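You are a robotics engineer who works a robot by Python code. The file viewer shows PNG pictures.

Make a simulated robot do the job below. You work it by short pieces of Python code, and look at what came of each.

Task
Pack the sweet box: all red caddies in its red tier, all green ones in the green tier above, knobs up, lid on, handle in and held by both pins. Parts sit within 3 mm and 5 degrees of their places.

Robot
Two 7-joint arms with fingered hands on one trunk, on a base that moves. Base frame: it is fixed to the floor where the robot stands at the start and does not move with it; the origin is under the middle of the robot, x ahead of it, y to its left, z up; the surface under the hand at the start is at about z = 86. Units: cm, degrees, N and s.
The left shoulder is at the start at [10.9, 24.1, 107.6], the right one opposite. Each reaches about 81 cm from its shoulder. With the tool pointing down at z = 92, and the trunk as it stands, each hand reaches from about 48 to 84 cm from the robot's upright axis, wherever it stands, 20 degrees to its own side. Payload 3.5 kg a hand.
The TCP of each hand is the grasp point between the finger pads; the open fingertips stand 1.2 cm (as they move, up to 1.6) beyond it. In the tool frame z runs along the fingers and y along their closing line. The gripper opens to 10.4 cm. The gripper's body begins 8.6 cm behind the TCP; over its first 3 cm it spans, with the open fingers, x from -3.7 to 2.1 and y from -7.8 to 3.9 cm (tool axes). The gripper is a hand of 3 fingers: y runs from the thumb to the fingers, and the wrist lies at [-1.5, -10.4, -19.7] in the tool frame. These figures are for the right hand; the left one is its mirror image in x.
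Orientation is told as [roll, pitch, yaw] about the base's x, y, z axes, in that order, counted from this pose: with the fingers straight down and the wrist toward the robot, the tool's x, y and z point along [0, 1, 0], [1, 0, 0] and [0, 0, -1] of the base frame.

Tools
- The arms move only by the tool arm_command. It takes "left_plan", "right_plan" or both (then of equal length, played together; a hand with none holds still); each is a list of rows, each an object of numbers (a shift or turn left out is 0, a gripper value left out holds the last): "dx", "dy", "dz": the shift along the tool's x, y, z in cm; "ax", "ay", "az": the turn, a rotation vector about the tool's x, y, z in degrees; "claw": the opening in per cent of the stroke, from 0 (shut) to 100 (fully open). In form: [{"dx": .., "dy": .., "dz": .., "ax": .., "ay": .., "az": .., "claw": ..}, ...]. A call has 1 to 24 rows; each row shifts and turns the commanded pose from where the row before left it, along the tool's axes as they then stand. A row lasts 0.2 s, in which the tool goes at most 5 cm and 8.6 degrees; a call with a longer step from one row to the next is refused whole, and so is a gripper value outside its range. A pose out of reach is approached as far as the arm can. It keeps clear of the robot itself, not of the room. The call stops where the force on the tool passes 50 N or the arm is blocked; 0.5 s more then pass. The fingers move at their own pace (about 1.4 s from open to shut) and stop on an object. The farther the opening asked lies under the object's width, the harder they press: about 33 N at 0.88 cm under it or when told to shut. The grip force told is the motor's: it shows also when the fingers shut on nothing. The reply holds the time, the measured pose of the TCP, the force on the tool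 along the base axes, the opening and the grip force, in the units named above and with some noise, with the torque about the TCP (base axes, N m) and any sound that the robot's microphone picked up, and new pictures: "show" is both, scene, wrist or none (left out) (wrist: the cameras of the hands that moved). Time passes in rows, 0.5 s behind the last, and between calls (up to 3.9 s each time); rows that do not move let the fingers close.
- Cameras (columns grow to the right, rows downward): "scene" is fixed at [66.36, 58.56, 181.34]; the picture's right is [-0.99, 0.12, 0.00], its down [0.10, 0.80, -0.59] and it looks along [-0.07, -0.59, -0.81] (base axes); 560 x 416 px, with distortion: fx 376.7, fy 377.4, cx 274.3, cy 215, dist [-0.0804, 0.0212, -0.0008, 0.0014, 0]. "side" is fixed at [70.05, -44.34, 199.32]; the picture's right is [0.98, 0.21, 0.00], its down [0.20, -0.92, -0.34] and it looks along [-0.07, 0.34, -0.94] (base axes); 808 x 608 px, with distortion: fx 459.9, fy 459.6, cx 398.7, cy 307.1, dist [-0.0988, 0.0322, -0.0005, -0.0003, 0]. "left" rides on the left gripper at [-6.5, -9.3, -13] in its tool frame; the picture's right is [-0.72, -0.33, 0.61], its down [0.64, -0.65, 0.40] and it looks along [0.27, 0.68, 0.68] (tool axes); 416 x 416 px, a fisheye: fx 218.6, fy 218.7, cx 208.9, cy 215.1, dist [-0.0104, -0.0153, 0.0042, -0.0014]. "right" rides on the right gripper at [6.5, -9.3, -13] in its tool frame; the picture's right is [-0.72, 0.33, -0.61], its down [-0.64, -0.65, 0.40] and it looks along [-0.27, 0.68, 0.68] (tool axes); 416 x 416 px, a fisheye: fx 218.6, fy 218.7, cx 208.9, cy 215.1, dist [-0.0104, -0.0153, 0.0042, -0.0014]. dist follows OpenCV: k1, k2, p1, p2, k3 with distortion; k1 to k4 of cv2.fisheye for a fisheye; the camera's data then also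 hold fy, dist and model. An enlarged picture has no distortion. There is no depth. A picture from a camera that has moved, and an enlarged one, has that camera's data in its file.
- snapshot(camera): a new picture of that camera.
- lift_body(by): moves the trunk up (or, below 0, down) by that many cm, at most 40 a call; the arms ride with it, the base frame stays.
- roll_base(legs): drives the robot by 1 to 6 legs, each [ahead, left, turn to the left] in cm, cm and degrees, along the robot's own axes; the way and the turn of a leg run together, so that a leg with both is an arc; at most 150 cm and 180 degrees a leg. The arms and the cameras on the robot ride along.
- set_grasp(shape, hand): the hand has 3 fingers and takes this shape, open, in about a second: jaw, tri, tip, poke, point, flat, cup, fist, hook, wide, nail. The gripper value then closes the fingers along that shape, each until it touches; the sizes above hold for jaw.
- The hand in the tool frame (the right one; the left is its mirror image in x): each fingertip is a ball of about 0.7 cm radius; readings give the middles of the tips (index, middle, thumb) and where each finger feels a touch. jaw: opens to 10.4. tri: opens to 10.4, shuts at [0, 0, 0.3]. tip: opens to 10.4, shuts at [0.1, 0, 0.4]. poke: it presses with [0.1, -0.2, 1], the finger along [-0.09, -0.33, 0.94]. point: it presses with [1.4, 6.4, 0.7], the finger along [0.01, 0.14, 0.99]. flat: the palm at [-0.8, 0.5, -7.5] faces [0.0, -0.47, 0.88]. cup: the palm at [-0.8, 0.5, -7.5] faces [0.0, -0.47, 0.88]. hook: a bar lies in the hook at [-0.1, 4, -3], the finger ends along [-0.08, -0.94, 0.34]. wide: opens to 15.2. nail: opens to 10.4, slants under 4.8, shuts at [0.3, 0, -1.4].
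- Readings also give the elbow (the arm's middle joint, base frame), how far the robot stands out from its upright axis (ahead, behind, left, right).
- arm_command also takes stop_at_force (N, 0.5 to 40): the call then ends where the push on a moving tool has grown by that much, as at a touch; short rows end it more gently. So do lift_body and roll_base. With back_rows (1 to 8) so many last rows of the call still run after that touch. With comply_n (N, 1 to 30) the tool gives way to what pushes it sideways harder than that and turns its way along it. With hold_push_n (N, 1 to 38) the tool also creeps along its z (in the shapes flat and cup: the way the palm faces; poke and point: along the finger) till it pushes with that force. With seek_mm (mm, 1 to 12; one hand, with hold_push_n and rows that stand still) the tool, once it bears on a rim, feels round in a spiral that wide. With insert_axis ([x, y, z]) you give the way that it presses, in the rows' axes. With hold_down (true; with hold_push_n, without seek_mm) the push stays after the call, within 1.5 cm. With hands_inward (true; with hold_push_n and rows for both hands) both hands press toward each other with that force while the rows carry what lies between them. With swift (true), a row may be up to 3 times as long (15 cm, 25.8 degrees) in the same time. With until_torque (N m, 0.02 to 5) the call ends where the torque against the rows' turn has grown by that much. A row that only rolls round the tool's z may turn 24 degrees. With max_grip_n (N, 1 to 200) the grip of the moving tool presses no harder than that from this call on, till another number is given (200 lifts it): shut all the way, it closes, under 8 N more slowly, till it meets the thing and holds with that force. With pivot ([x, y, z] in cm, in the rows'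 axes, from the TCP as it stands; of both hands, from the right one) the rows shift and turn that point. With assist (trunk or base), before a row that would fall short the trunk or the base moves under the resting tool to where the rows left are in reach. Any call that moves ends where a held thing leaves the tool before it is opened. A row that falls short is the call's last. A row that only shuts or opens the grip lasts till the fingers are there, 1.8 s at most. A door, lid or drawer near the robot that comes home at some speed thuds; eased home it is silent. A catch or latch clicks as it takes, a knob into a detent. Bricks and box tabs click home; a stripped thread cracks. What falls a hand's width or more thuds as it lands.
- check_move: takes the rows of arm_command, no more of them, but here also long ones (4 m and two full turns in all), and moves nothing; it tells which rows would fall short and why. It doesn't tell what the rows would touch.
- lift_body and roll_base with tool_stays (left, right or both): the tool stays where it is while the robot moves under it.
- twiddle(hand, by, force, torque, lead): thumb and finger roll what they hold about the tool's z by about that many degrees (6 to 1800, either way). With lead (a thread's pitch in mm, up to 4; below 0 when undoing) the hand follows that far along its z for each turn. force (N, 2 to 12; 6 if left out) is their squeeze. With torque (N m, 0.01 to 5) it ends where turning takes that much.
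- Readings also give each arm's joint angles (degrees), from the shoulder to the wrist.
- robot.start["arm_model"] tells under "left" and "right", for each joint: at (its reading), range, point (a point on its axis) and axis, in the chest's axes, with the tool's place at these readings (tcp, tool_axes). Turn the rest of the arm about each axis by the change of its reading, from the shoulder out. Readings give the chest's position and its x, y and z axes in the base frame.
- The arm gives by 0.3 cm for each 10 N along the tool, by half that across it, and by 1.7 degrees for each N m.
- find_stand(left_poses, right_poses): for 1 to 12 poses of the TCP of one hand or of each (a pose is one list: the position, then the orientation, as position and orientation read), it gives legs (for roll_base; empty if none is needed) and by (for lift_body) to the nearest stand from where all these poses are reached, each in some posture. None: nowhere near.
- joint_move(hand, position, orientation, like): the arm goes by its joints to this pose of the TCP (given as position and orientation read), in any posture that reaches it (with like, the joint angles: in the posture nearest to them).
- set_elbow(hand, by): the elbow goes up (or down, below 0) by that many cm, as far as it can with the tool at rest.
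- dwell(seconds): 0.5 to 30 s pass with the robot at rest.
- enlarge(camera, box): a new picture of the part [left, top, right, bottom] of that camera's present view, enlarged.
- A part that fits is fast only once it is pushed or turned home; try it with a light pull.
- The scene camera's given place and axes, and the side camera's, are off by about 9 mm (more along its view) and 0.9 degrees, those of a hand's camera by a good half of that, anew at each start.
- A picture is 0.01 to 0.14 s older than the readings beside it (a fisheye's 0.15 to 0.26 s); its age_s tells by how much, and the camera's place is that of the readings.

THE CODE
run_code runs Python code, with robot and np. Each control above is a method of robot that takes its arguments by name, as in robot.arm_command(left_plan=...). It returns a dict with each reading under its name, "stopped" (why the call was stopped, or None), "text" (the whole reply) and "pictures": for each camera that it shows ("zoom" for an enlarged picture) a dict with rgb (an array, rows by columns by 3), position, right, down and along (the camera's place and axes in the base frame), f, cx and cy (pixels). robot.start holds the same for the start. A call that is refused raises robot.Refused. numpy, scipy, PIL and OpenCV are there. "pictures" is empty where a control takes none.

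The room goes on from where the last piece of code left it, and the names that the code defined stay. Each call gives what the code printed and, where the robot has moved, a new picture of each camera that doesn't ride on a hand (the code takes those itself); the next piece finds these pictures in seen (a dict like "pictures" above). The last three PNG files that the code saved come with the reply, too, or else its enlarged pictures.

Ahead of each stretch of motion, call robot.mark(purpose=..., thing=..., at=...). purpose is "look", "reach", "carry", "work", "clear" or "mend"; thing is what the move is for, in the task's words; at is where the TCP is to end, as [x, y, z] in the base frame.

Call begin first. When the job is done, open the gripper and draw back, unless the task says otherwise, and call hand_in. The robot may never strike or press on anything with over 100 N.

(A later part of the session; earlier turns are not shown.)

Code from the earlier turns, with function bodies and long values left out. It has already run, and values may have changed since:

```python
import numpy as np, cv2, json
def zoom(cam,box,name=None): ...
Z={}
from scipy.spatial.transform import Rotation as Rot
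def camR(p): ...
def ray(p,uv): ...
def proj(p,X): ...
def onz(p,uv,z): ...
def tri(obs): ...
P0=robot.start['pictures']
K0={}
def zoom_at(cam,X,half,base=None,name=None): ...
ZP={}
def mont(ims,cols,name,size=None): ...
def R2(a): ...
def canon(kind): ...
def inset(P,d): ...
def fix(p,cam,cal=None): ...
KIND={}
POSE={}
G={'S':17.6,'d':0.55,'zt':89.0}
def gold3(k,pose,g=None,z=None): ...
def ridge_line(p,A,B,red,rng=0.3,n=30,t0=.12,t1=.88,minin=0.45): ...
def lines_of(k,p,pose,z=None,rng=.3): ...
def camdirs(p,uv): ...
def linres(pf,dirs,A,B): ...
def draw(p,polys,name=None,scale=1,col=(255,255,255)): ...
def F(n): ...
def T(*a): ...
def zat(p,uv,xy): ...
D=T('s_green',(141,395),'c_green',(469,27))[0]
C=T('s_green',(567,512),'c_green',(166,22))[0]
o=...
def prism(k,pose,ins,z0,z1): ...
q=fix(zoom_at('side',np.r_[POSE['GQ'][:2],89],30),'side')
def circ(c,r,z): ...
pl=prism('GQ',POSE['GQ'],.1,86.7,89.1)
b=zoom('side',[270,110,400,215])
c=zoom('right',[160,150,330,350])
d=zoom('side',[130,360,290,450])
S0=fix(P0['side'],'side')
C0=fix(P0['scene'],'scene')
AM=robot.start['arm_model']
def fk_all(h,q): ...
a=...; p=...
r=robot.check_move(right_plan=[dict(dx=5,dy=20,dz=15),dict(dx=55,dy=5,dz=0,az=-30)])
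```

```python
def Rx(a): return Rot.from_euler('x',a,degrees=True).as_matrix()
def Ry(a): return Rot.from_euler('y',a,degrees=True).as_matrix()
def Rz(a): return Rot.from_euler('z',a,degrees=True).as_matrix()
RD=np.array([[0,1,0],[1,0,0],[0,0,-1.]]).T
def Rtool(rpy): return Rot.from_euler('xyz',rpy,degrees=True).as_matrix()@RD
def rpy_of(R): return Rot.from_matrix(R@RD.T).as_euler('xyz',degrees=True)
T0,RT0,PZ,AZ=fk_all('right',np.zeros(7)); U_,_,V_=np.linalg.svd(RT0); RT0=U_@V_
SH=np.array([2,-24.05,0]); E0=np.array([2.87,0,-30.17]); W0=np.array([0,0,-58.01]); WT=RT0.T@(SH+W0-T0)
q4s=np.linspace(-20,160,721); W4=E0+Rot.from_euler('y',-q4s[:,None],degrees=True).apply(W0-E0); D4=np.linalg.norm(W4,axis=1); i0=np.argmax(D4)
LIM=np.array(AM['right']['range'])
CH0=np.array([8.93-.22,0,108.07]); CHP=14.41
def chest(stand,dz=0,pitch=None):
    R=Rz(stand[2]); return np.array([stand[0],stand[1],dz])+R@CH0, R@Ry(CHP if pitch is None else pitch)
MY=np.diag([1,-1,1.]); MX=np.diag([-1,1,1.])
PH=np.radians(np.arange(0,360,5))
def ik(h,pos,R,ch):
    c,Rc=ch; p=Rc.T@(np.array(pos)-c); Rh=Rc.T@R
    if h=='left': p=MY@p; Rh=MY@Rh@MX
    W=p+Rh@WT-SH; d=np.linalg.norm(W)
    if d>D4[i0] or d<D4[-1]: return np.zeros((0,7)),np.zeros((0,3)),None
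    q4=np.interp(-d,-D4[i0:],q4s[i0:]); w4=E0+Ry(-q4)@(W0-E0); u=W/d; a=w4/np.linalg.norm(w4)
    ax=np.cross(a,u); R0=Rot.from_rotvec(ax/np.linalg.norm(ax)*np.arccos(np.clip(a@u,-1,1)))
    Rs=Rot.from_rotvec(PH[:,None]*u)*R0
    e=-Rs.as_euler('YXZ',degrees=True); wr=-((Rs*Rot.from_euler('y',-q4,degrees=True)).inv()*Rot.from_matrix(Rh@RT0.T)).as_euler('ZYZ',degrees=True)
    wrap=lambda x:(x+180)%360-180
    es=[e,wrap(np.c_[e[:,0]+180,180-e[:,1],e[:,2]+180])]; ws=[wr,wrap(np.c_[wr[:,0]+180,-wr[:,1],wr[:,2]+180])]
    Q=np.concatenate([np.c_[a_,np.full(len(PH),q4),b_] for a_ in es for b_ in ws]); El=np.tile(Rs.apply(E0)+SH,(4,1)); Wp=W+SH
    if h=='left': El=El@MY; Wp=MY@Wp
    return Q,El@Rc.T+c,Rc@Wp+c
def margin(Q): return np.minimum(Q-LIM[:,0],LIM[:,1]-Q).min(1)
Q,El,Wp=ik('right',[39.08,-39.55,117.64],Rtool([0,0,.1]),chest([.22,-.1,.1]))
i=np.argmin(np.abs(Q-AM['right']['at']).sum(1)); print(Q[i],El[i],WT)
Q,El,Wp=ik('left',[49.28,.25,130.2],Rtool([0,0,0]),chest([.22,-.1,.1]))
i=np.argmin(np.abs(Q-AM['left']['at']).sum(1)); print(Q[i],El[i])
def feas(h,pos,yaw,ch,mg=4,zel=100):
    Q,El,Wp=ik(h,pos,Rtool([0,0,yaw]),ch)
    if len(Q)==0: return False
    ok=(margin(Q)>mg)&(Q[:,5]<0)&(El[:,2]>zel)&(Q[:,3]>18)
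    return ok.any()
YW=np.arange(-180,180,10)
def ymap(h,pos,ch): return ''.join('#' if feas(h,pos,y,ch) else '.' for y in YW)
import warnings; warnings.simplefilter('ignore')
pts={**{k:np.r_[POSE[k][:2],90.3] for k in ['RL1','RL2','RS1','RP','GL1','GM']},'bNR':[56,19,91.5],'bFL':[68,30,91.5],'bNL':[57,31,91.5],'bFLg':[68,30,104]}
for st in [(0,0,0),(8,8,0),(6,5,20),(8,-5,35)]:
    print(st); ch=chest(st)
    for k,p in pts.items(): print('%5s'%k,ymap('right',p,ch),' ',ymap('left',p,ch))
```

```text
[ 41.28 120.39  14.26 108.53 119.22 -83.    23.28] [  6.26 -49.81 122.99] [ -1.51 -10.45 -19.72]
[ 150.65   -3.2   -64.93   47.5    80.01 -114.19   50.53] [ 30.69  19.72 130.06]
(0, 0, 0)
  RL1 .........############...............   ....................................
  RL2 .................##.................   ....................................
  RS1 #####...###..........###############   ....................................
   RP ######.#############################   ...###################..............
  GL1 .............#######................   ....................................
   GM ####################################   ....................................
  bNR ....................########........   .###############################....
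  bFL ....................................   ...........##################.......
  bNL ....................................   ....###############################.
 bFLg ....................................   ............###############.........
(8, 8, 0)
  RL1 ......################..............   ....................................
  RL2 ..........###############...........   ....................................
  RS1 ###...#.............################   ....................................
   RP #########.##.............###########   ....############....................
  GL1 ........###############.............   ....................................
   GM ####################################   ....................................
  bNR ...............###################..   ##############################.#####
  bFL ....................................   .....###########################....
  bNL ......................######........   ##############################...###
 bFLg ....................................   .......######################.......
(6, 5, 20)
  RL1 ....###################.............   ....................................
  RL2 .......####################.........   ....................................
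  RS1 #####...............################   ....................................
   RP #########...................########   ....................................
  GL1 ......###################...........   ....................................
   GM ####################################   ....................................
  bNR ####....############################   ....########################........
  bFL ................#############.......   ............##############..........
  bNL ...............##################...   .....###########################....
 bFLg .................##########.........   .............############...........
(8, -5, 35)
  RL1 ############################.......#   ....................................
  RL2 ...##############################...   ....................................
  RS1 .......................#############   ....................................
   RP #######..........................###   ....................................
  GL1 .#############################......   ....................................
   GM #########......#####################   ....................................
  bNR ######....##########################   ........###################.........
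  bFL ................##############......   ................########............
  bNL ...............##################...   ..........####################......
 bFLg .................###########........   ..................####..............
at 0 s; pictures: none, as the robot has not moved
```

```python
BOX=np.array([61.655,24.39,-6.0])
def b2w(p,B=None):
    B=BOX if B is None else B; p=np.atleast_2d(np.array(p,float)); q=p.copy(); q[:,:2]=p[:,:2]@R2(B[2]).T+B[:2]; return q
def w2b(p,B=None):
    B=BOX if B is None else B; p=np.atleast_2d(np.array(p,float)); q=p.copy(); q[:,:2]=(p[:,:2]-B[:2])@R2(B[2]); return q
print('far post top',w2b(onz(F('s_post1'),[(359,87),(423,103),(508,125),(573,140),(535,249),(471,235),(385,209),(320,194)],105.0)))
print('near post top',w2b(onz(F('s_posts'),[(309,335),(331,340),(360,348),(382,353),(370,391),(348,385),(318,377),(297,372)],105.0)))
print('near post top sc',w2b(onz(F('c_posts'),[(252,24),(298,24),(299,49),(252,49)],105.0)))
print('rim',w2b([K0[k] for k in ['c1','c2','c3','c4']]))
print('inner',w2b(onz(F('s_posts'),[(299,175),(557,240),(480,473),(212,399)],92.78)))
c1=w2b(onz(F('s_posts'),[(299,175)],92.78))[0]
print('floor',zat(F('s_posts'),(299,222),b2w(c1)[0,:2]))
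Z['c_postN']=zoom('scene',[250,243,292,283]); Z['c_postF']=zoom('scene',[250,340,294,382]); Z['s_postN']=zoom('side',[390,200,435,240])
Z['l_postN']=zoom('left',[208,265,248,305]); Z['l_postF']=zoom('left',[145,298,185,338]); Z['r_postN']=zoom('right',[25,35,65,75])
mont([Z[k]['rgb'] for k in ['c_postN','c_postF','s_postN']],2,'a.png')
mont([Z[k]['rgb'] for k in ['l_postN','l_postF','r_postN']],3,'b.png')
```

```text
far post top [[ -2.16  12.79 105.  ]
 [ -0.86  12.79 105.  ]
 [  0.86  12.76 105.  ]
 [  2.17  12.79 105.  ]
 [  2.16  10.07 105.  ]
 [  0.89  10.03 105.  ]
 [ -0.87  10.13 105.  ]
 [ -2.17  10.1  105.  ]]
near post top [[ -2.22 -10.16 105.  ]
 [ -0.9  -10.1  105.  ]
 [  0.85 -10.12 105.  ]
 [  2.16 -10.06 105.  ]
 [  2.22 -12.66 105.  ]
 [  0.91 -12.66 105.  ]
 [ -0.89 -12.67 105.  ]
 [ -2.15 -12.71 105.  ]]
near post top sc [[  2.11 -12.78 105.  ]
 [ -2.19 -12.74 105.  ]
 [ -2.2  -10.05 105.  ]
 [  2.11 -10.1  105.  ]]
rim [[-9.66  9.65 92.78]
 [ 9.7   9.68 92.78]
 [ 9.65 -9.65 92.78]
 [-9.69 -9.69 92.78]]
inner [[-8.89  8.98 92.78]
 [ 9.1   9.11 92.78]
 [ 8.9  -9.24 92.78]
 [-9.06 -9.21 92.78]]
floor [53.74 34.25 87.5 ]
at 0 s; pictures: a.png, b.png
```

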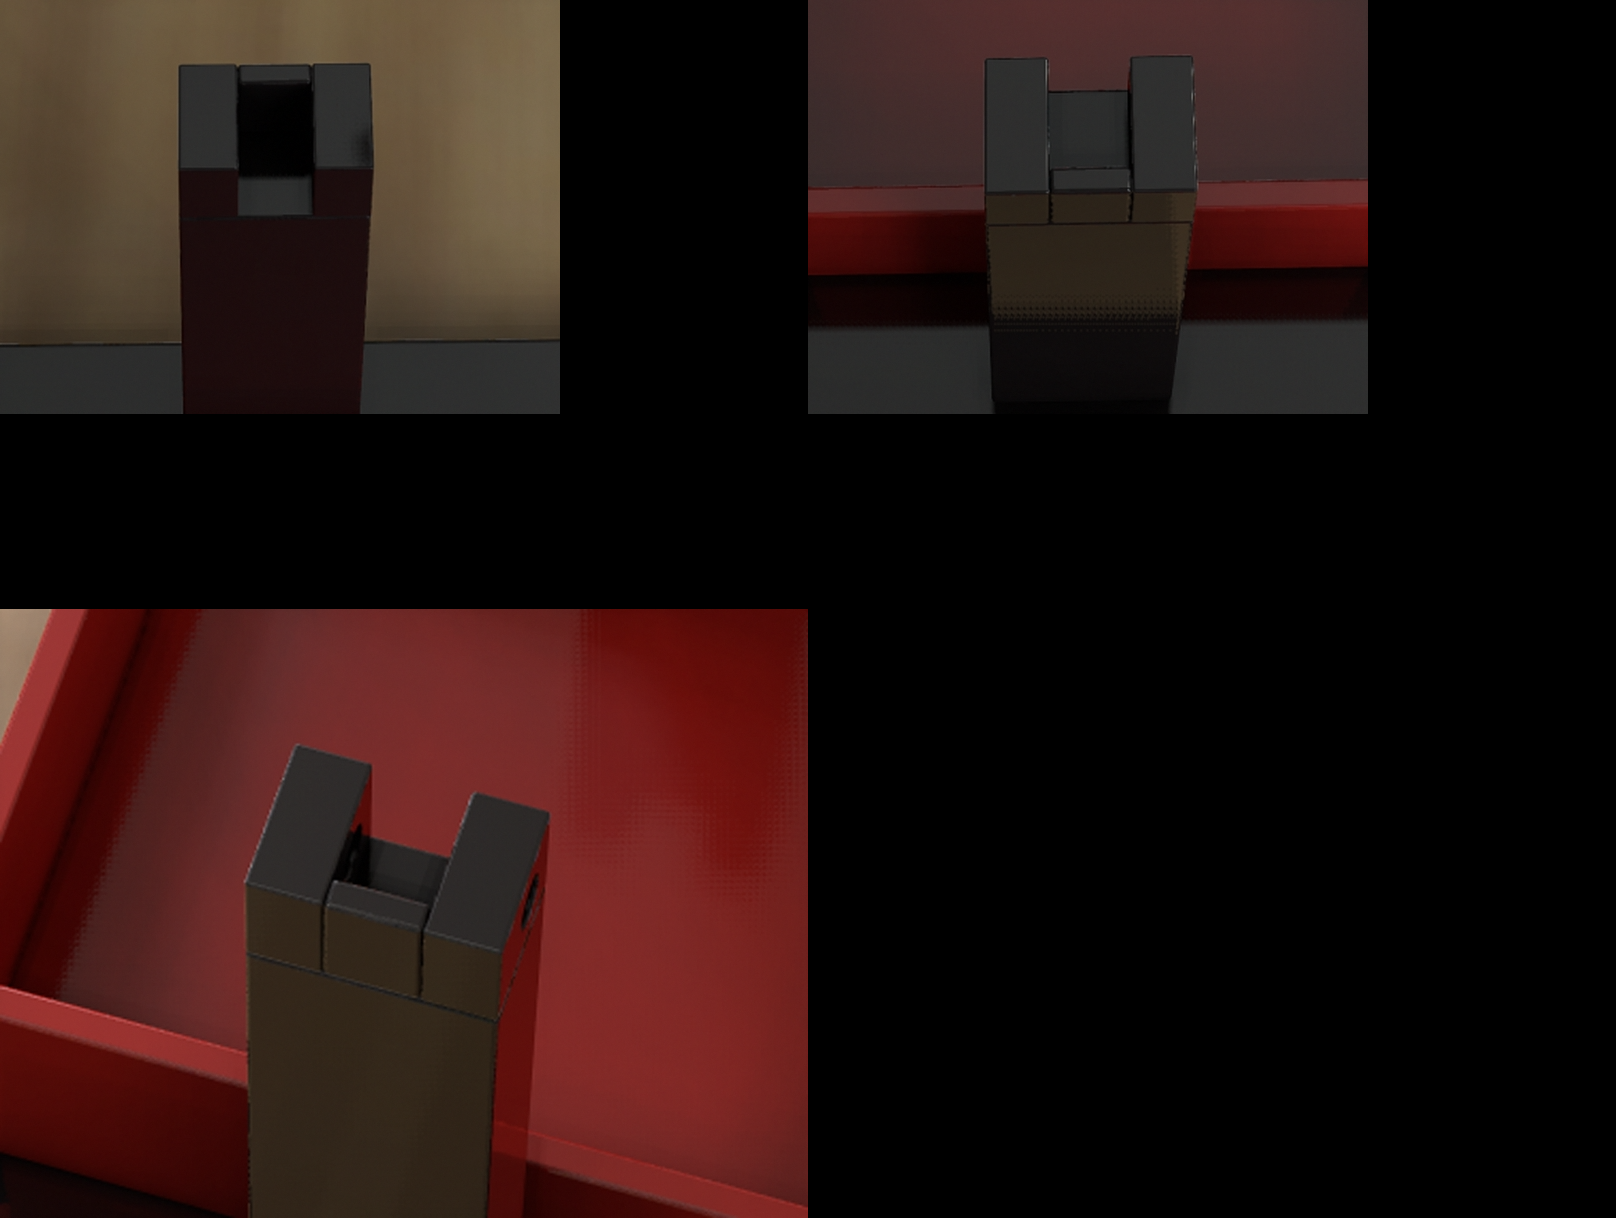

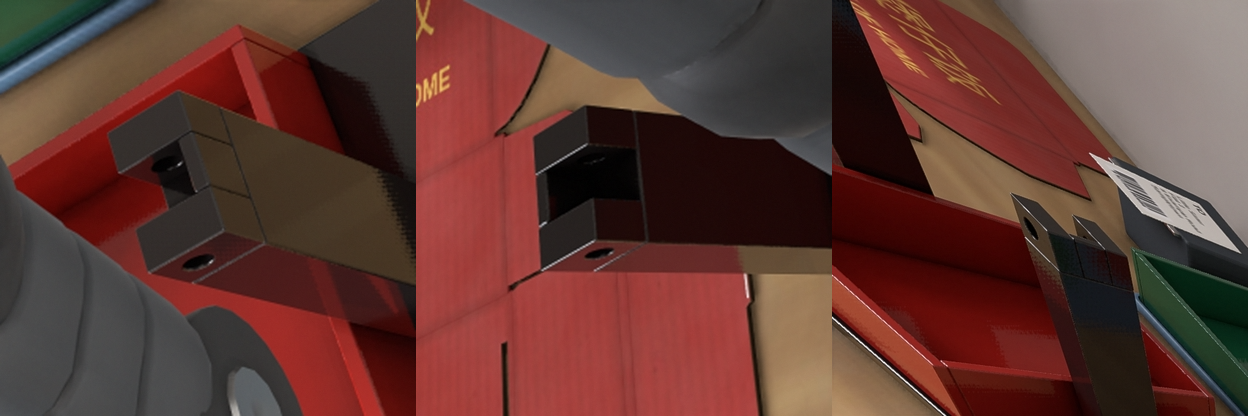

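```python
import time, itertools
PHI=np.radians(np.arange(0,360,6))
def rodr(u,th):
    K=np.zeros(u.shape[:-1]+(3,3)); K[...,0,1]=-u[...,2];K[...,0,2]=u[...,1];K[...,1,0]=u[...,2];K[...,1,2]=-u[...,0];K[...,2,0]=-u[...,1];K[...,2,1]=u[...,0]
    th=np.asarray(th)[...,None,None]; return np.eye(3)+np.sin(th)*K+(1-np.cos(th))*(K@K)
def ikv(h,pos,R,ch):
    """pos (N,3), R (N,3,3) -> Q (N,2*nphi,7) [q6<0 family], elbows, wrist, valid"""
    c,Rc=ch; p=(np.array(pos)-c)@Rc; Rh=Rc.T@R
    if h=='left': p=p@MY; Rh=MY@Rh@MX
    W=p+Rh@WT-SH; d=np.linalg.norm(W,axis=1); val=(d<D4[i0])&(d>D4[-1])
    q4=np.interp(-d,-D4[i0:],q4s[i0:]); R4=rodr(np.tile([0,1.,0],(len(d),1)),-np.radians(q4)); w4=E0+R4@(W0-E0); u=W/d[:,None]; a=w4/np.linalg.norm(w4,axis=1)[:,None]
    ax=np.cross(a,u); R0=rodr(ax/np.linalg.norm(ax,axis=1)[:,None],np.arccos(np.clip((a*u).sum(1),-1,1)))
    Rs=rodr(np.repeat(u[:,None],len(PHI),1),np.tile(PHI,(len(d),1)))@R0[:,None]
    e=-np.degrees(np.stack([np.arctan2(Rs[...,0,2],Rs[...,2,2]),np.arcsin(np.clip(-Rs[...,1,2],-1,1)),np.arctan2(Rs[...,1,0],Rs[...,1,1])],-1))
    M=np.swapaxes(Rs@R4[:,None],-1,-2)@(Rh@RT0.T)[:,None]
    w=-np.degrees(np.stack([np.arctan2(M[...,1,2],M[...,0,2]),np.arccos(np.clip(M[...,2,2],-1,1)),np.arctan2(M[...,2,1],-M[...,2,0])],-1))
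    wrap=lambda x:(x+180)%360-180
    e2=wrap(np.stack([e[...,0]+180,180-e[...,1],e[...,2]+180],-1)); q4b=np.broadcast_to(q4[:,None,None],e.shape[:2]+(1,))
    Q=np.concatenate([np.concatenate([x,q4b,w],-1) for x in (e,e2)],1); El=np.tile(Rs@E0+SH,(1,2,1)); Wp=W+SH
    if h=='left': El=El@MY; Wp=Wp@MY
    return Q,El@Rc.T+c,Wp@Rc.T+c,val
def marg(Q): return np.minimum(Q-LIM[:,0],LIM[:,1]-Q).min(-1)
RYW=np.array([Rtool([0,0,y]) for y in YW])
def ymarg(h,pos,ch,zel):
    Q,El,Wp,val=ikv(h,np.tile(pos,(len(YW),1)),RYW,ch)
    m=np.minimum(marg(Q),(Q[...,3]-12)); m=np.where(El[...,2]>zel,m,-99).max(1); return np.where(val,m,-99)
# hand as spheres in the right tool frame
A7=np.array([0,.602,.7986])
HS=[(WT,5.3),(WT+3*A7,5.0),(WT+6*A7,4.6),(WT+8*A7,4.3),((-1.2,-3.5,-11.5),3.0),((-1,-1,-11),2.7),((-.8,1.5,-10),2.7),((0.3,-4,-7),1.9),((.3,-3,-4),1.2),((0,-1.6,-1),.9),
    ((.9,3.4,-6.5),1.1),((-1.8,3.4,-6.5),1.1),((.8,3.3,-3.5),1.),((-1.5,3.3,-3.5),1.),((6.5,-9.6,-13.5),2.2),((4,-8,-14),1.3)]
HC=np.array([np.array(c,float) for c,r in HS]); HR=np.array([r for c,r in HS])
def post_clear(h,pos,R,B=None):
    C=(HC if h=='right' else HC@MX)@R.T+pos; c=w2b(C,B)
    d=np.c_[np.maximum(abs(c[:,0])-2.2,0),np.maximum(abs(abs(c[:,1])-11.43)-1.35,0),np.maximum(c[:,2]-105,0)]
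    return (np.linalg.norm(d,axis=1)-HR).min()
SOL={'La':[(0,1),(.5,.5),(1,1)],'Lb':[(0,0),(.5,.5),(0,1)],'M':[(.5,0),(1,0),(1,.5)],'Sa':[(1,1),(.75,.75),(1,.5)],'Q':[(.5,.5),(.75,.25),(1,.5),(.75,.75)],'Sb':[(.5,.5),(.25,.25),(.75,.25)],'P':[(0,0),(.5,0),(.75,.25),(.25,.25)]}
def layout(pk,rot):
    out={}
    for n,v in SOL.items():
        v=np.array(v,float)-.5
        if pk=='Pb': v=v*[-1,1]
        v=v@R2(rot).T; c=v.mean(0); kind=pk if n=='P' else n[0]
        angs=[a for a in range(-180,180,45) if max(np.min(np.linalg.norm(canon(kind)@R2(a).T+c-w,axis=1)) for w in v)<1e-6]
        out[n]=(c*18,angs)
    return out
LAY={(col,rot):layout(KIND[col+'P'],rot) for col in 'RG' for rot in (0,90,180,270)}
ZPL={'R':91.6,'G':96.9}
CLR={(h,key,n):np.array([post_clear(h,b2w(np.r_[c,ZPL[key[0]]])[0],R) for R in RYW]) for h in ['right','left'] for key,L in LAY.items() for n,(c,a) in L.items()}
def pair(h,mp,mq,k,angs):
    best=(-999,)
    for a in angs:
        dl=(a+BOX[2]-POSE[k][2]+180)%360-180
        for dd in (dl,dl+360,dl-360):
            yq=YW+dd; ok=(abs(YW)<=130)&(abs(yq)<=130)
            m=np.minimum(mp,np.interp(yq,YW,mq)); m=np.where(ok,m,-99); i=np.argmax(np.minimum(m,20)-abs(YW+dd/2-10)*.01)
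            if min(m[i],20)-abs(dd-40)*.02>best[0]: best=(min(m[i],20)-abs(dd-40)*.02,round(m[i]),int(YW[i]),round(yq[i]))
    return best
def evalstand(h,st,cols='RG'):
    ch=chest(st); mp={k:np.minimum(ymarg(h,np.r_[POSE[k][:2],90.3],ch,99),ymarg(h,np.r_[POSE[k][:2],96],ch,99)) for k in POSE if k[0] in cols}; res={}
    for key,L in LAY.items():
        col=key[0]
        if col not in cols: continue
        mq={n:np.minimum(np.minimum(ymarg(h,b2w(np.r_[c,ZPL[col]])[0],ch,110),ymarg(h,b2w(np.r_[c,ZPL[col]+7])[0],ch,110)),CLR[h,key,n]*15) for n,(c,a) in L.items()}
        out={}
        for n in 'MQP': out[col+n]=(n,)+pair(h,mp[col+n],mq[n],col+n,L[n][1])
        for t in 'LS':
            o=[{col+t+'1':(t+a,)+pair(h,mp[col+t+'1'],mq[t+a],col+t+'1',L[t+a][1]),col+t+'2':(t+b,)+pair(h,mp[col+t+'2'],mq[t+b],col+t+'2',L[t+b][1])} for a,b in ('ab','ba')]
            out.update(max(o,key=lambda d:(sum(min(v[1],8) for v in d.values()),sum(v[1] for v in d.values()))))
        res[key]=out
    return res
t=time.time(); r=evalstand('right',(6,5,20)); print(time.time()-t)
for key,o in r.items(): print(key,{k:(v[0],)+v[2:] for k,v in o.items()})
```

```text
0.177931547164917
('R', 0) {'RM': ('M', 16, 110, -47), 'RQ': ('Q', 35, -10, 24), 'RP': ('P', -7, -120, -31), 'RL1': ('Lb', 31, -80, 12), 'RL2': ('La', 17, -90, 1), 'RS1': ('Sb', 13, 100, 8), 'RS2': ('Sa', 21, 90, 109)}
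('R', 90) {'RM': ('M', 18, 20, -47), 'RQ': ('Q', 24, -50, -16), 'RP': ('P', 13, -130, 49), 'RL1': ('La', 8, 40, -48), 'RL2': ('Lb', 17, -90, 1), 'RS1': ('Sb', 7, 20, 18), 'RS2': ('Sa', -2, -90, 19)}
('R', 180) {'RM': ('M', 21, 20, 43), 'RQ': ('Q', 28, -20, 14), 'RP': ('P', 6, -110, -21), 'RL1': ('La', 4, -20, -18), 'RL2': ('Lb', 9, -110, 71), 'RS1': ('Sa', 18, 110, 108), 'RS2': ('Sb', 21, 90, 19)}
('R', 270) {'RM': ('M', 18, -100, 13), 'RQ': ('Q', 28, -10, 24), 'RP': ('P', 13, -130, 49), 'RL1': ('Lb', 4, -20, -18), 'RL2': ('La', 32, 10, 11), 'RS1': ('Sb', 1, -130, 48), 'RS2': ('Sa', 21, 90, 19)}
('G', 0) {'GM': ('M', 21, 10, -30), 'GQ': ('Q', 22, 70, 93), 'GP': ('P', 11, -30, 37), 'GL1': ('La', 18, -70, 12), 'GL2': ('Lb', 22, 20, 18), 'GS1': ('Sa', 19, 80, 73), 'GS2': ('Sb', 24, -60, 32)}
('G', 90) {'GM': ('M', 23, -20, 30), 'GQ': ('Q', 21, 70, 3), 'GP': ('P', 25, 20, -3), 'GL1': ('La', 30, -80, 92), 'GL2': ('Lb', 14, -80, 8), 'GS1': ('Sb', 21, 90, 83), 'GS2': ('Sa', 6, 80, -8)}
('G', 180) {'GM': ('M', 23, -20, 120), 'GQ': ('Q', 22, 70, 93), 'GP': ('P', 11, -70, -3), 'GL1': ('Lb', 29, 10, 2), 'GL2': ('La', 14, -80, 8), 'GS1': ('Sa', 10, 130, -57), 'GS2': ('Sb', 22, 90, 2)}
('G', 270) {'GM': ('M', 14, 90, -40), 'GQ': ('Q', 22, 70, 3), 'GP': ('P', 21, 20, -3), 'GL1': ('La', 29, 10, 2), 'GL2': ('Lb', 19, 100, 8), 'GS1': ('Sa', 15, 70, -27), 'GS2': ('Sb', 30, 10, 12)}
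at 0 s; pictures: none, as the robot has not moved
```

```python
def pair(h,mp,mq,k,angs):
    best=(-999,-99,0,0)
    for a in angs:
        dl=(a+BOX[2]-POSE[k][2]+180)%360-180
        for dd in (dl,dl+360,dl-360):
            yq=YW+dd; ok=(abs(YW)<=130)&(abs(yq)<=130)
            m=np.minimum(mp,np.interp(yq,YW,mq)); m=np.where(ok,m,-99)
            sc=np.minimum(m,15)-(np.maximum(abs(YW-0)-40,0)/25)**2-(np.maximum(abs(yq-20)-40,0)/25)**2-abs(dd-20)*.02; i=np.argmax(sc)
            if sc[i]>best[0]: best=(sc[i],round(m[i]),int(YW[i]),round(yq[i]))
    return best
RES={}; t=time.time()
for x in (-2,2,6,10):
    for y in (-10,-5,0,5,10,15):
        if (36.3+.144*y-x)*.99<24.5: continue
        for hd in (0,10,20,30,40):
            RES[x,y,hd]=evalstand('right',(x,y,hd))
print(time.time()-t)
sc=lambda o:sum(v[1] for v in o.values())/7+min(v[1] for v in o.values())*.5
for col in 'RG':
    L=sorted([(sc(o),st,key) for st,r in RES.items() for key,o in r.items() if key[0]==col],reverse=True)[:8]
    for s_,st,key in L: print(round(s_,1),st,key,{k:(v[0],)+v[2:] for k,v in RES[st][key].items()})
```

```text
21.11105489730835
13.2 (-2, 10, 30) ('R', 270) {'RM': ('M', 16, -60, 53), 'RQ': ('Q', 30, -40, -6), 'RP': ('P', 11, 60, 59), 'RL1': ('Lb', 4, -20, -18), 'RL2': ('La', 15, -10, -9), 'RS1': ('Sa', 12, -20, 68), 'RS2': ('Sb', 17, -30, -11)}
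13.0 (2, 10, 40) ('R', 270) {'RM': ('M', 16, -60, 53), 'RQ': ('Q', 25, -40, -6), 'RP': ('P', 7, 70, 69), 'RL1': ('Lb', 4, -20, -18), 'RL2': ('La', 27, 0, 1), 'RS1': ('Sa', 16, -20, 68), 'RS2': ('Sb', 19, -30, -11)}
13.0 (6, 15, 30) ('R', 270) {'RM': ('M', 16, -60, 53), 'RQ': ('Q', 27, -40, -6), 'RP': ('P', 6, 60, 59), 'RL1': ('Lb', 4, -20, -18), 'RL2': ('La', 30, 0, 1), 'RS1': ('Sa', 15, -30, 58), 'RS2': ('Sb', 20, -30, -11)}
12.9 (-2, 10, 20) ('R', 270) {'RM': ('M', 16, -60, 53), 'RQ': ('Q', 27, -40, -6), 'RP': ('P', 13, 60, 59), 'RL1': ('Lb', 4, -20, -18), 'RL2': ('La', 15, -10, -9), 'RS1': ('Sa', 8, -20, 68), 'RS2': ('Sb', 17, -20, -1)}
12.7 (6, 15, 20) ('R', 270) {'RM': ('M', 16, -60, 53), 'RQ': ('Q', 31, -40, -6), 'RP': ('P', 8, 70, 69), 'RL1': ('Lb', 4, -20, -18), 'RL2': ('La', 15, -10, -9), 'RS1': ('Sa', 12, -20, 68), 'RS2': ('Sb', 15, -30, -11)}
12.4 (6, 15, 0) ('R', 270) {'RM': ('M', 16, -60, 53), 'RQ': ('Q', 18, -10, 24), 'RP': ('P', 12, 60, 59), 'RL1': ('Lb', 4, -20, -18), 'RL2': ('La', 17, 0, 1), 'RS1': ('Sa', 6, -20, 68), 'RS2': ('Sb', 16, -20, -1)}
12.4 (6, 15, 10) ('R', 270) {'RM': ('M', 16, -60, 53), 'RQ': ('Q', 23, -40, -6), 'RP': ('P', 8, 70, 69), 'RL1': ('Lb', 4, -20, -18), 'RL2': ('La', 15, -10, -9), 'RS1': ('Sa', 10, -10, 78), 'RS2': ('Sb', 16, -20, -1)}
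12.4 (-2, 5, 40) ('R', 270) {'RM': ('M', 16, -60, 53), 'RQ': ('Q', 28, -40, -6), 'RP': ('P', 8, 70, 69), 'RL1': ('Lb', 4, -20, -18), 'RL2': ('La', 15, -10, -9), 'RS1': ('Sa', 10, -10, 78), 'RS2': ('Sb', 15, -20, -1)}
19.4 (6, 15, 20) ('G', 0) {'GM': ('M', 23, 20, -20), 'GQ': ('Q', 18, 30, 53), 'GP': ('P', 13, -50, 17), 'GL1': ('La', 18, -70, 12), 'GL2': ('Lb', 20, -10, -12), 'GS1': ('Sa', 17, 30, 23), 'GS2': ('Sb', 17, -40, 52)}
19.4 (6, 15, 10) ('G', 0) {'GM': ('M', 29, 20, -20), 'GQ': ('Q', 17, 20, 43), 'GP': ('P', 13, -50, 17), 'GL1': ('La', 18, -70, 12), 'GL2': ('Lb', 25, -10, -12), 'GS1': ('Sa', 18, 30, 23), 'GS2': ('Sb', 17, -40, 52)}
19.4 (2, 15, 30) ('G', 0) {'GM': ('M', 21, 20, -20), 'GQ': ('Q', 17, 10, 33), 'GP': ('P', 13, -50, 17), 'GL1': ('La', 18, -70, 12), 'GL2': ('Lb', 19, -10, -12), 'GS1': ('Sa', 19, 10, 3), 'GS2': ('Sb', 17, -40, 52)}
19.4 (2, 15, 20) ('G', 0) {'GM': ('M', 27, 20, -20), 'GQ': ('Q', 18, 10, 33), 'GP': ('P', 13, -50, 17), 'GL1': ('La', 18, -70, 12), 'GL2': ('Lb', 23, -10, -12), 'GS1': ('Sa', 15, 10, 3), 'GS2': ('Sb', 17, -40, 52)}
19.4 (2, 10, 40) ('G', 0) {'GM': ('M', 15, 20, -20), 'GQ': ('Q', 16, 20, 43), 'GP': ('P', 13, -50, 17), 'GL1': ('La', 18, -70, 12), 'GL2': ('Lb', 16, -10, -12), 'GS1': ('Sa', 16, 20, 13), 'GS2': ('Sb', 17, -40, 52)}
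19.4 (2, 10, 30) ('G', 0) {'GM': ('M', 20, 20, -20), 'GQ': ('Q', 18, 30, 53), 'GP': ('P', 13, -50, 17), 'GL1': ('La', 18, -70, 12), 'GL2': ('Lb', 22, -10, -12), 'GS1': ('Sa', 17, 30, 23), 'GS2': ('Sb', 17, -40, 52)}
19.4 (2, 10, 20) ('G', 0) {'GM': ('M', 25, 20, -20), 'GQ': ('Q', 15, 20, 43), 'GP': ('P', 13, -50, 17), 'GL1': ('La', 18, -70, 12), 'GL2': ('Lb', 25, -10, -12), 'GS1': ('Sa', 17, 40, 33), 'GS2': ('Sb', 17, -40, 52)}
19.4 (-2, 10, 40) ('G', 0) {'GM': ('M', 19, 20, -20), 'GQ': ('Q', 15, 0, 23), 'GP': ('P', 13, -50, 17), 'GL1': ('La', 18, -70, 12), 'GL2': ('Lb', 18, -10, -12), 'GS1': ('Sa', 18, 10, 3), 'GS2': ('Sb', 17, -40, 52)}
at 0 s; pictures: none, as the robot has not moved
```

```python
for i in range(3):
    r=robot.snapshot(camera='right'); print(r['text'][:400], r['pictures']['right']['position'], np.round(r['pictures']['right']['along'],4).tolist())
for st in [(6,15,0),(6,15,8),(8,15,5),(9,17,5),(6,18,5),(9,20,0),(4,16,5)]:
    r=evalstand('right',st); print(st)
    for col in 'RG':
        for key in sorted([k for k in r if k[0]==col],key=lambda k:-sc(r[k]))[:2]:
            print('  ',round(sc(r[key]),1),key,{k:(v[0],)+v[2:] for k,v in r[key].items()})
    ch=chest(st)
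    print('   tier L',ymarg('left',[79.5,25.3,90.5],ch,100)[14:21].round(),'lid R',ymarg('right',[85.9,2.4,90],ch,100)[15:22].round())
for key in [('R',270),('G',0)]: print(key,LAY[key])
```

```text
taken [ 29.79 -33.12 130.9 ] [0.6837, -0.2692, -0.6782]
taken [ 29.79 -33.12 130.9 ] [0.6837, -0.2692, -0.6782]
taken [ 29.79 -33.12 130.9 ] [0.6837, -0.2692, -0.6782]
(6, 15, 0)
   12.4 ('R', 270) {'RM': ('M', 16, -60, 53), 'RQ': ('Q', 18, -10, 24), 'RP': ('P', 12, 60, 59), 'RL1': ('Lb', 4, -20, -18), 'RL2': ('La', 17, 0, 1), 'RS1': ('Sa', 6, -20, 68), 'RS2': ('Sb', 16, -20, -1)}
   5.1 ('R', 180) {'RM': ('M', 12, 20, 43), 'RQ': ('Q', 15, -40, -6), 'RP': ('P', 6, -80, 9), 'RL1': ('La', 4, -20, -18), 'RL2': ('Lb', 7, -60, 121), 'RS1': ('Sa', 7, -20, -22), 'RS2': ('Sb', 17, 80, 9)}
   16.0 ('G', 0) {'GM': ('M', 20, 20, -20), 'GQ': ('Q', 16, -10, 13), 'GP': ('P', 13, -50, 17), 'GL1': ('La', 10, -60, 22), 'GL2': ('Lb', 15, -10, -12), 'GS1': ('Sa', 10, 40, 33), 'GS2': ('Sb', 17, -40, 52)}
   15.6 ('G', 180) {'GM': ('M', 18, -50, 90), 'GQ': ('Q', 15, -30, -7), 'GP': ('P', 10, -30, 37), 'GL1': ('Lb', 11, 0, -8), 'GL2': ('La', 16, -80, 8), 'GS1': ('Sb', 11, 10, 93), 'GS2': ('Sa', 21, -20, -18)}
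   tier L [30. 37. 40. 39. 37. 34. 30.] lid R [-99. -99. -99. -99. -99. -99. -99.]
(6, 15, 8)
   12.4 ('R', 270) {'RM': ('M', 16, -60, 53), 'RQ': ('Q', 20, -40, -6), 'RP': ('P', 8, 70, 69), 'RL1': ('Lb', 4, -20, -18), 'RL2': ('La', 31, 0, 1), 'RS1': ('Sa', 10, -10, 78), 'RS2': ('Sb', 16, -20, -1)}
   6.9 ('R', 180) {'RM': ('M', 25, 0, 23), 'RQ': ('Q', 27, -40, -6), 'RP': ('P', 14, 80, -11), 'RL1': ('La', 4, -20, -18), 'RL2': ('Lb', 7, -60, 121), 'RS1': ('Sa', 8, -20, -22), 'RS2': ('Sb', 17, 50, -21)}
   19.4 ('G', 0) {'GM': ('M', 28, 20, -20), 'GQ': ('Q', 18, 20, 43), 'GP': ('P', 13, -50, 17), 'GL1': ('La', 18, -70, 12), 'GL2': ('Lb', 24, -10, -12), 'GS1': ('Sa', 18, 30, 23), 'GS2': ('Sb', 17, -40, 52)}
   17.2 ('G', 180) {'GM': ('M', 20, -50, 90), 'GQ': ('Q', 18, 20, 43), 'GP': ('P', 20, -40, 27), 'GL1': ('Lb', 21, -10, -18), 'GL2': ('La', 13, -80, 8), 'GS1': ('Sb', 18, 30, 113), 'GS2': ('Sa', 22, -20, -18)}
   tier L [-99. -99.  12.  18.  16.  12. -99.] lid R [13. 24. 29. 30. 29. 24. 14.]
(8, 15, 5)
   12.3 ('R', 270) {'RM': ('M', 16, -60, 53), 'RQ': ('Q', 16, -40, -6), 'RP': ('P', 8, 70, 69), 'RL1': ('Lb', 4, -20, -18), 'RL2': ('La', 27, 0, 1), 'RS1': ('Sa', 9, -10, 78), 'RS2': ('Sb', 17, -10, 9)}
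   6.3 ('R', 180) {'RM': ('M', 21, 0, 23), 'RQ': ('Q', 25, -40, -6), 'RP': ('P', 14, 90, -1), 'RL1': ('La', 4, -20, -18), 'RL2': ('Lb', 7, -60, 121), 'RS1': ('Sa', 6, -10, -12), 'RS2': ('Sb', 18, 60, -11)}
   19.4 ('G', 0) {'GM': ('M', 28, 20, -20), 'GQ': ('Q', 15, 20, 43), 'GP': ('P', 13, -50, 17), 'GL1': ('La', 17, -70, 12), 'GL2': ('Lb', 21, -10, -12), 'GS1': ('Sa', 15, 30, 23), 'GS2': ('Sb', 17, -40, 52)}
   17.4 ('G', 180) {'GM': ('M', 20, -50, 90), 'GQ': ('Q', 15, 20, 43), 'GP': ('P', 19, -40, 27), 'GL1': ('Lb', 18, -10, -18), 'GL2': ('La', 16, -80, 8), 'GS1': ('Sb', 15, 30, 113), 'GS2': ('Sa', 21, -20, -18)}
   tier L [28. 33. 33. 32. 30. 27. 23.] lid R [21. 29. 33. 35. 34. 30. 23.]
(9, 17, 5)
   12.4 ('R', 270) {'RM': ('M', 16, -60, 53), 'RQ': ('Q', 21, -40, -6), 'RP': ('P', 8, 70, 69), 'RL1': ('Lb', 4, -20, -18), 'RL2': ('La', 31, 0, 1), 'RS1': ('Sa', 10, -10, 78), 'RS2': ('Sb', 16, -20, -1)}
   7.0 ('R', 180) {'RM': ('M', 26, 0, 23), 'RQ': ('Q', 27, -40, -6), 'RP': ('P', 13, 80, -11), 'RL1': ('La', 4, -20, -18), 'RL2': ('Lb', 7, -60, 121), 'RS1': ('Sa', 9, -20, -22), 'RS2': ('Sb', 17, 50, -21)}
   19.4 ('G', 0) {'GM': ('M', 28, 20, -20), 'GQ': ('Q', 16, 20, 43), 'GP': ('P', 13, -50, 17), 'GL1': ('La', 18, -70, 12), 'GL2': ('Lb', 23, -10, -12), 'GS1': ('Sa', 18, 30, 23), 'GS2': ('Sb', 17, -40, 52)}
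   17.4 ('G', 180) {'GM': ('M', 20, -50, 90), 'GQ': ('Q', 16, 20, 43), 'GP': ('P', 20, -40, 27), 'GL1': ('Lb', 22, -10, -18), 'GL2': ('La', 15, -80, 8), 'GS1': ('Sb', 14, 20, 103), 'GS2': ('Sa', 21, -20, -18)}
   tier L [31. 32. 32. 31. 29. 26. 22.] lid R [33. 38. 41. 42. 41. 38. 32.]
(6, 18, 5)
   11.4 ('R', 270) {'RM': ('M', 16, -60, 53), 'RQ': ('Q', 22, -40, -6), 'RP': ('P', 13, 60, 59), 'RL1': ('Lb', 0, -30, -28), 'RL2': ('La', 32, 0, 1), 'RS1': ('Sa', 13, -20, 68), 'RS2': ('Sb', 19, -30, -11)}
   7.3 ('R', 180) {'RM': ('M', 26, 0, 23), 'RQ': ('Q', 27, -40, -6), 'RP': ('P', 16, 80, -11), 'RL1': ('La', 0, -30, -28), 'RL2': ('Lb', 7, -60, 121), 'RS1': ('Sa', 13, -20, -22), 'RS2': ('Sb', 19, 50, -21)}
   19.4 ('G', 0) {'GM': ('M', 30, 20, -20), 'GQ': ('Q', 17, 0, 23), 'GP': ('P', 13, -50, 17), 'GL1': ('La', 18, -70, 12), 'GL2': ('Lb', 25, -10, -12), 'GS1': ('Sa', 15, 10, 3), 'GS2': ('Sb', 17, -40, 52)}
   18.7 ('G', 180) {'GM': ('M', 20, -50, 90), 'GQ': ('Q', 17, 0, 23), 'GP': ('P', 20, -40, 27), 'GL1': ('Lb', 22, -10, -18), 'GL2': ('La', 15, -80, 8), 'GS1': ('Sb', 15, 10, 93), 'GS2': ('Sa', 22, -20, -18)}
   tier L [-99.  14.  22.  21.  19.  15.   7.] lid R [-99.  16.  21.  23.  20.  11. -99.]
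(9, 20, 0)
   11.5 ('R', 270) {'RM': ('M', 16, -60, 53), 'RQ': ('Q', 19, -40, -6), 'RP': ('P', 12, 60, 59), 'RL1': ('Lb', 0, -30, -28), 'RL2': ('La', 29, 0, 1), 'RS1': ('Sa', 15, -20, 68), 'RS2': ('Sb', 20, -30, -11)}
   7.3 ('R', 180) {'RM': ('M', 24, 0, 23), 'RQ': ('Q', 26, -40, -6), 'RP': ('P', 15, 90, -1), 'RL1': ('La', 0, -30, -28), 'RL2': ('Lb', 7, -60, 121), 'RS1': ('Sa', 15, -20, -22), 'RS2': ('Sb', 17, 50, -21)}
   19.4 ('G', 0) {'GM': ('M', 29, 20, -20), 'GQ': ('Q', 16, 0, 23), 'GP': ('P', 13, -50, 17), 'GL1': ('La', 18, -70, 12), 'GL2': ('Lb', 24, -10, -12), 'GS1': ('Sa', 16, 10, 3), 'GS2': ('Sb', 17, -40, 52)}
   18.7 ('G', 180) {'GM': ('M', 20, -50, 90), 'GQ': ('Q', 16, 0, 23), 'GP': ('P', 20, -40, 27), 'GL1': ('Lb', 21, -10, -18), 'GL2': ('La', 16, -80, 8), 'GS1': ('Sb', 16, 10, 93), 'GS2': ('Sa', 22, -20, -18)}
   tier L [38. 39. 38. 36. 34. 31. 27.] lid R [19. 27. 30. 31. 29. 23. 11.]
(4, 16, 5)
   11.2 ('R', 270) {'RM': ('M', 16, -60, 53), 'RQ': ('Q', 17, -40, -6), 'RP': ('P', 14, 60, 59), 'RL1': ('Lb', 0, -30, -28), 'RL2': ('La', 26, 0, 1), 'RS1': ('Sa', 11, -20, 68), 'RS2': ('Sb', 17, -30, -11)}
   6.8 ('R', 0) {'RM': ('M', 13, 90, -67), 'RQ': ('Q', 26, -40, -6), 'RP': ('P', 6, 40, 129), 'RL1': ('Lb', 17, -70, 22), 'RL2': ('La', 10, -70, 21), 'RS1': ('Sb', 20, 60, -32), 'RS2': ('Sa', 15, -30, -11)}
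   18.6 ('G', 180) {'GM': ('M', 20, -50, 90), 'GQ': ('Q', 17, -40, -17), 'GP': ('P', 19, -40, 27), 'GL1': ('Lb', 16, -10, -18), 'GL2': ('La', 16, -80, 8), 'GS1': ('Sb', 15, 10, 93), 'GS2': ('Sa', 23, -20, -18)}
   16.8 ('G', 0) {'GM': ('M', 27, 20, -20), 'GQ': ('Q', 17, -40, -17), 'GP': ('P', 13, -50, 17), 'GL1': ('La', 10, -60, 22), 'GL2': ('Lb', 23, -10, -12), 'GS1': ('Sa', 16, 20, 13), 'GS2': ('Sb', 17, -40, 52)}
   tier L [-99. -99. -99. -99. -99. -99. -99.] lid R [-99. -99. -99. -99. -99. -99. -99.]
('R', 270) {'La': (array([ 6., -0.]), [90]), 'Lb': (array([-0., -6.]), [0]), 'M': (array([-6.,  6.]), [45]), 'Sa': (array([4.5, 7.5]), [-180]), 'Q': (array([0. , 4.5]), [-135, -45, 45, 135]), 'Sb': (array([-3.,  0.]), [-90]), 'P': (array([-6.75, -2.25]), [-90, 90])}
('G', 0) {'La': (array([0., 6.]), [-180]), 'Lb': (array([-6.,  0.]), [-90]), 'M': (array([ 6., -6.]), [-135]), 'Sa': (array([7.5, 4.5]), [90]), 'Q': (array([4.5, 0. ]), [-135, -45, 45, 135]), 'Sb': (array([ 0., -3.]), [0]), 'P': (array([-2.25, -6.75]), [-180, 0])}
at 0 s; pictures: none, as the robot has not moved
```

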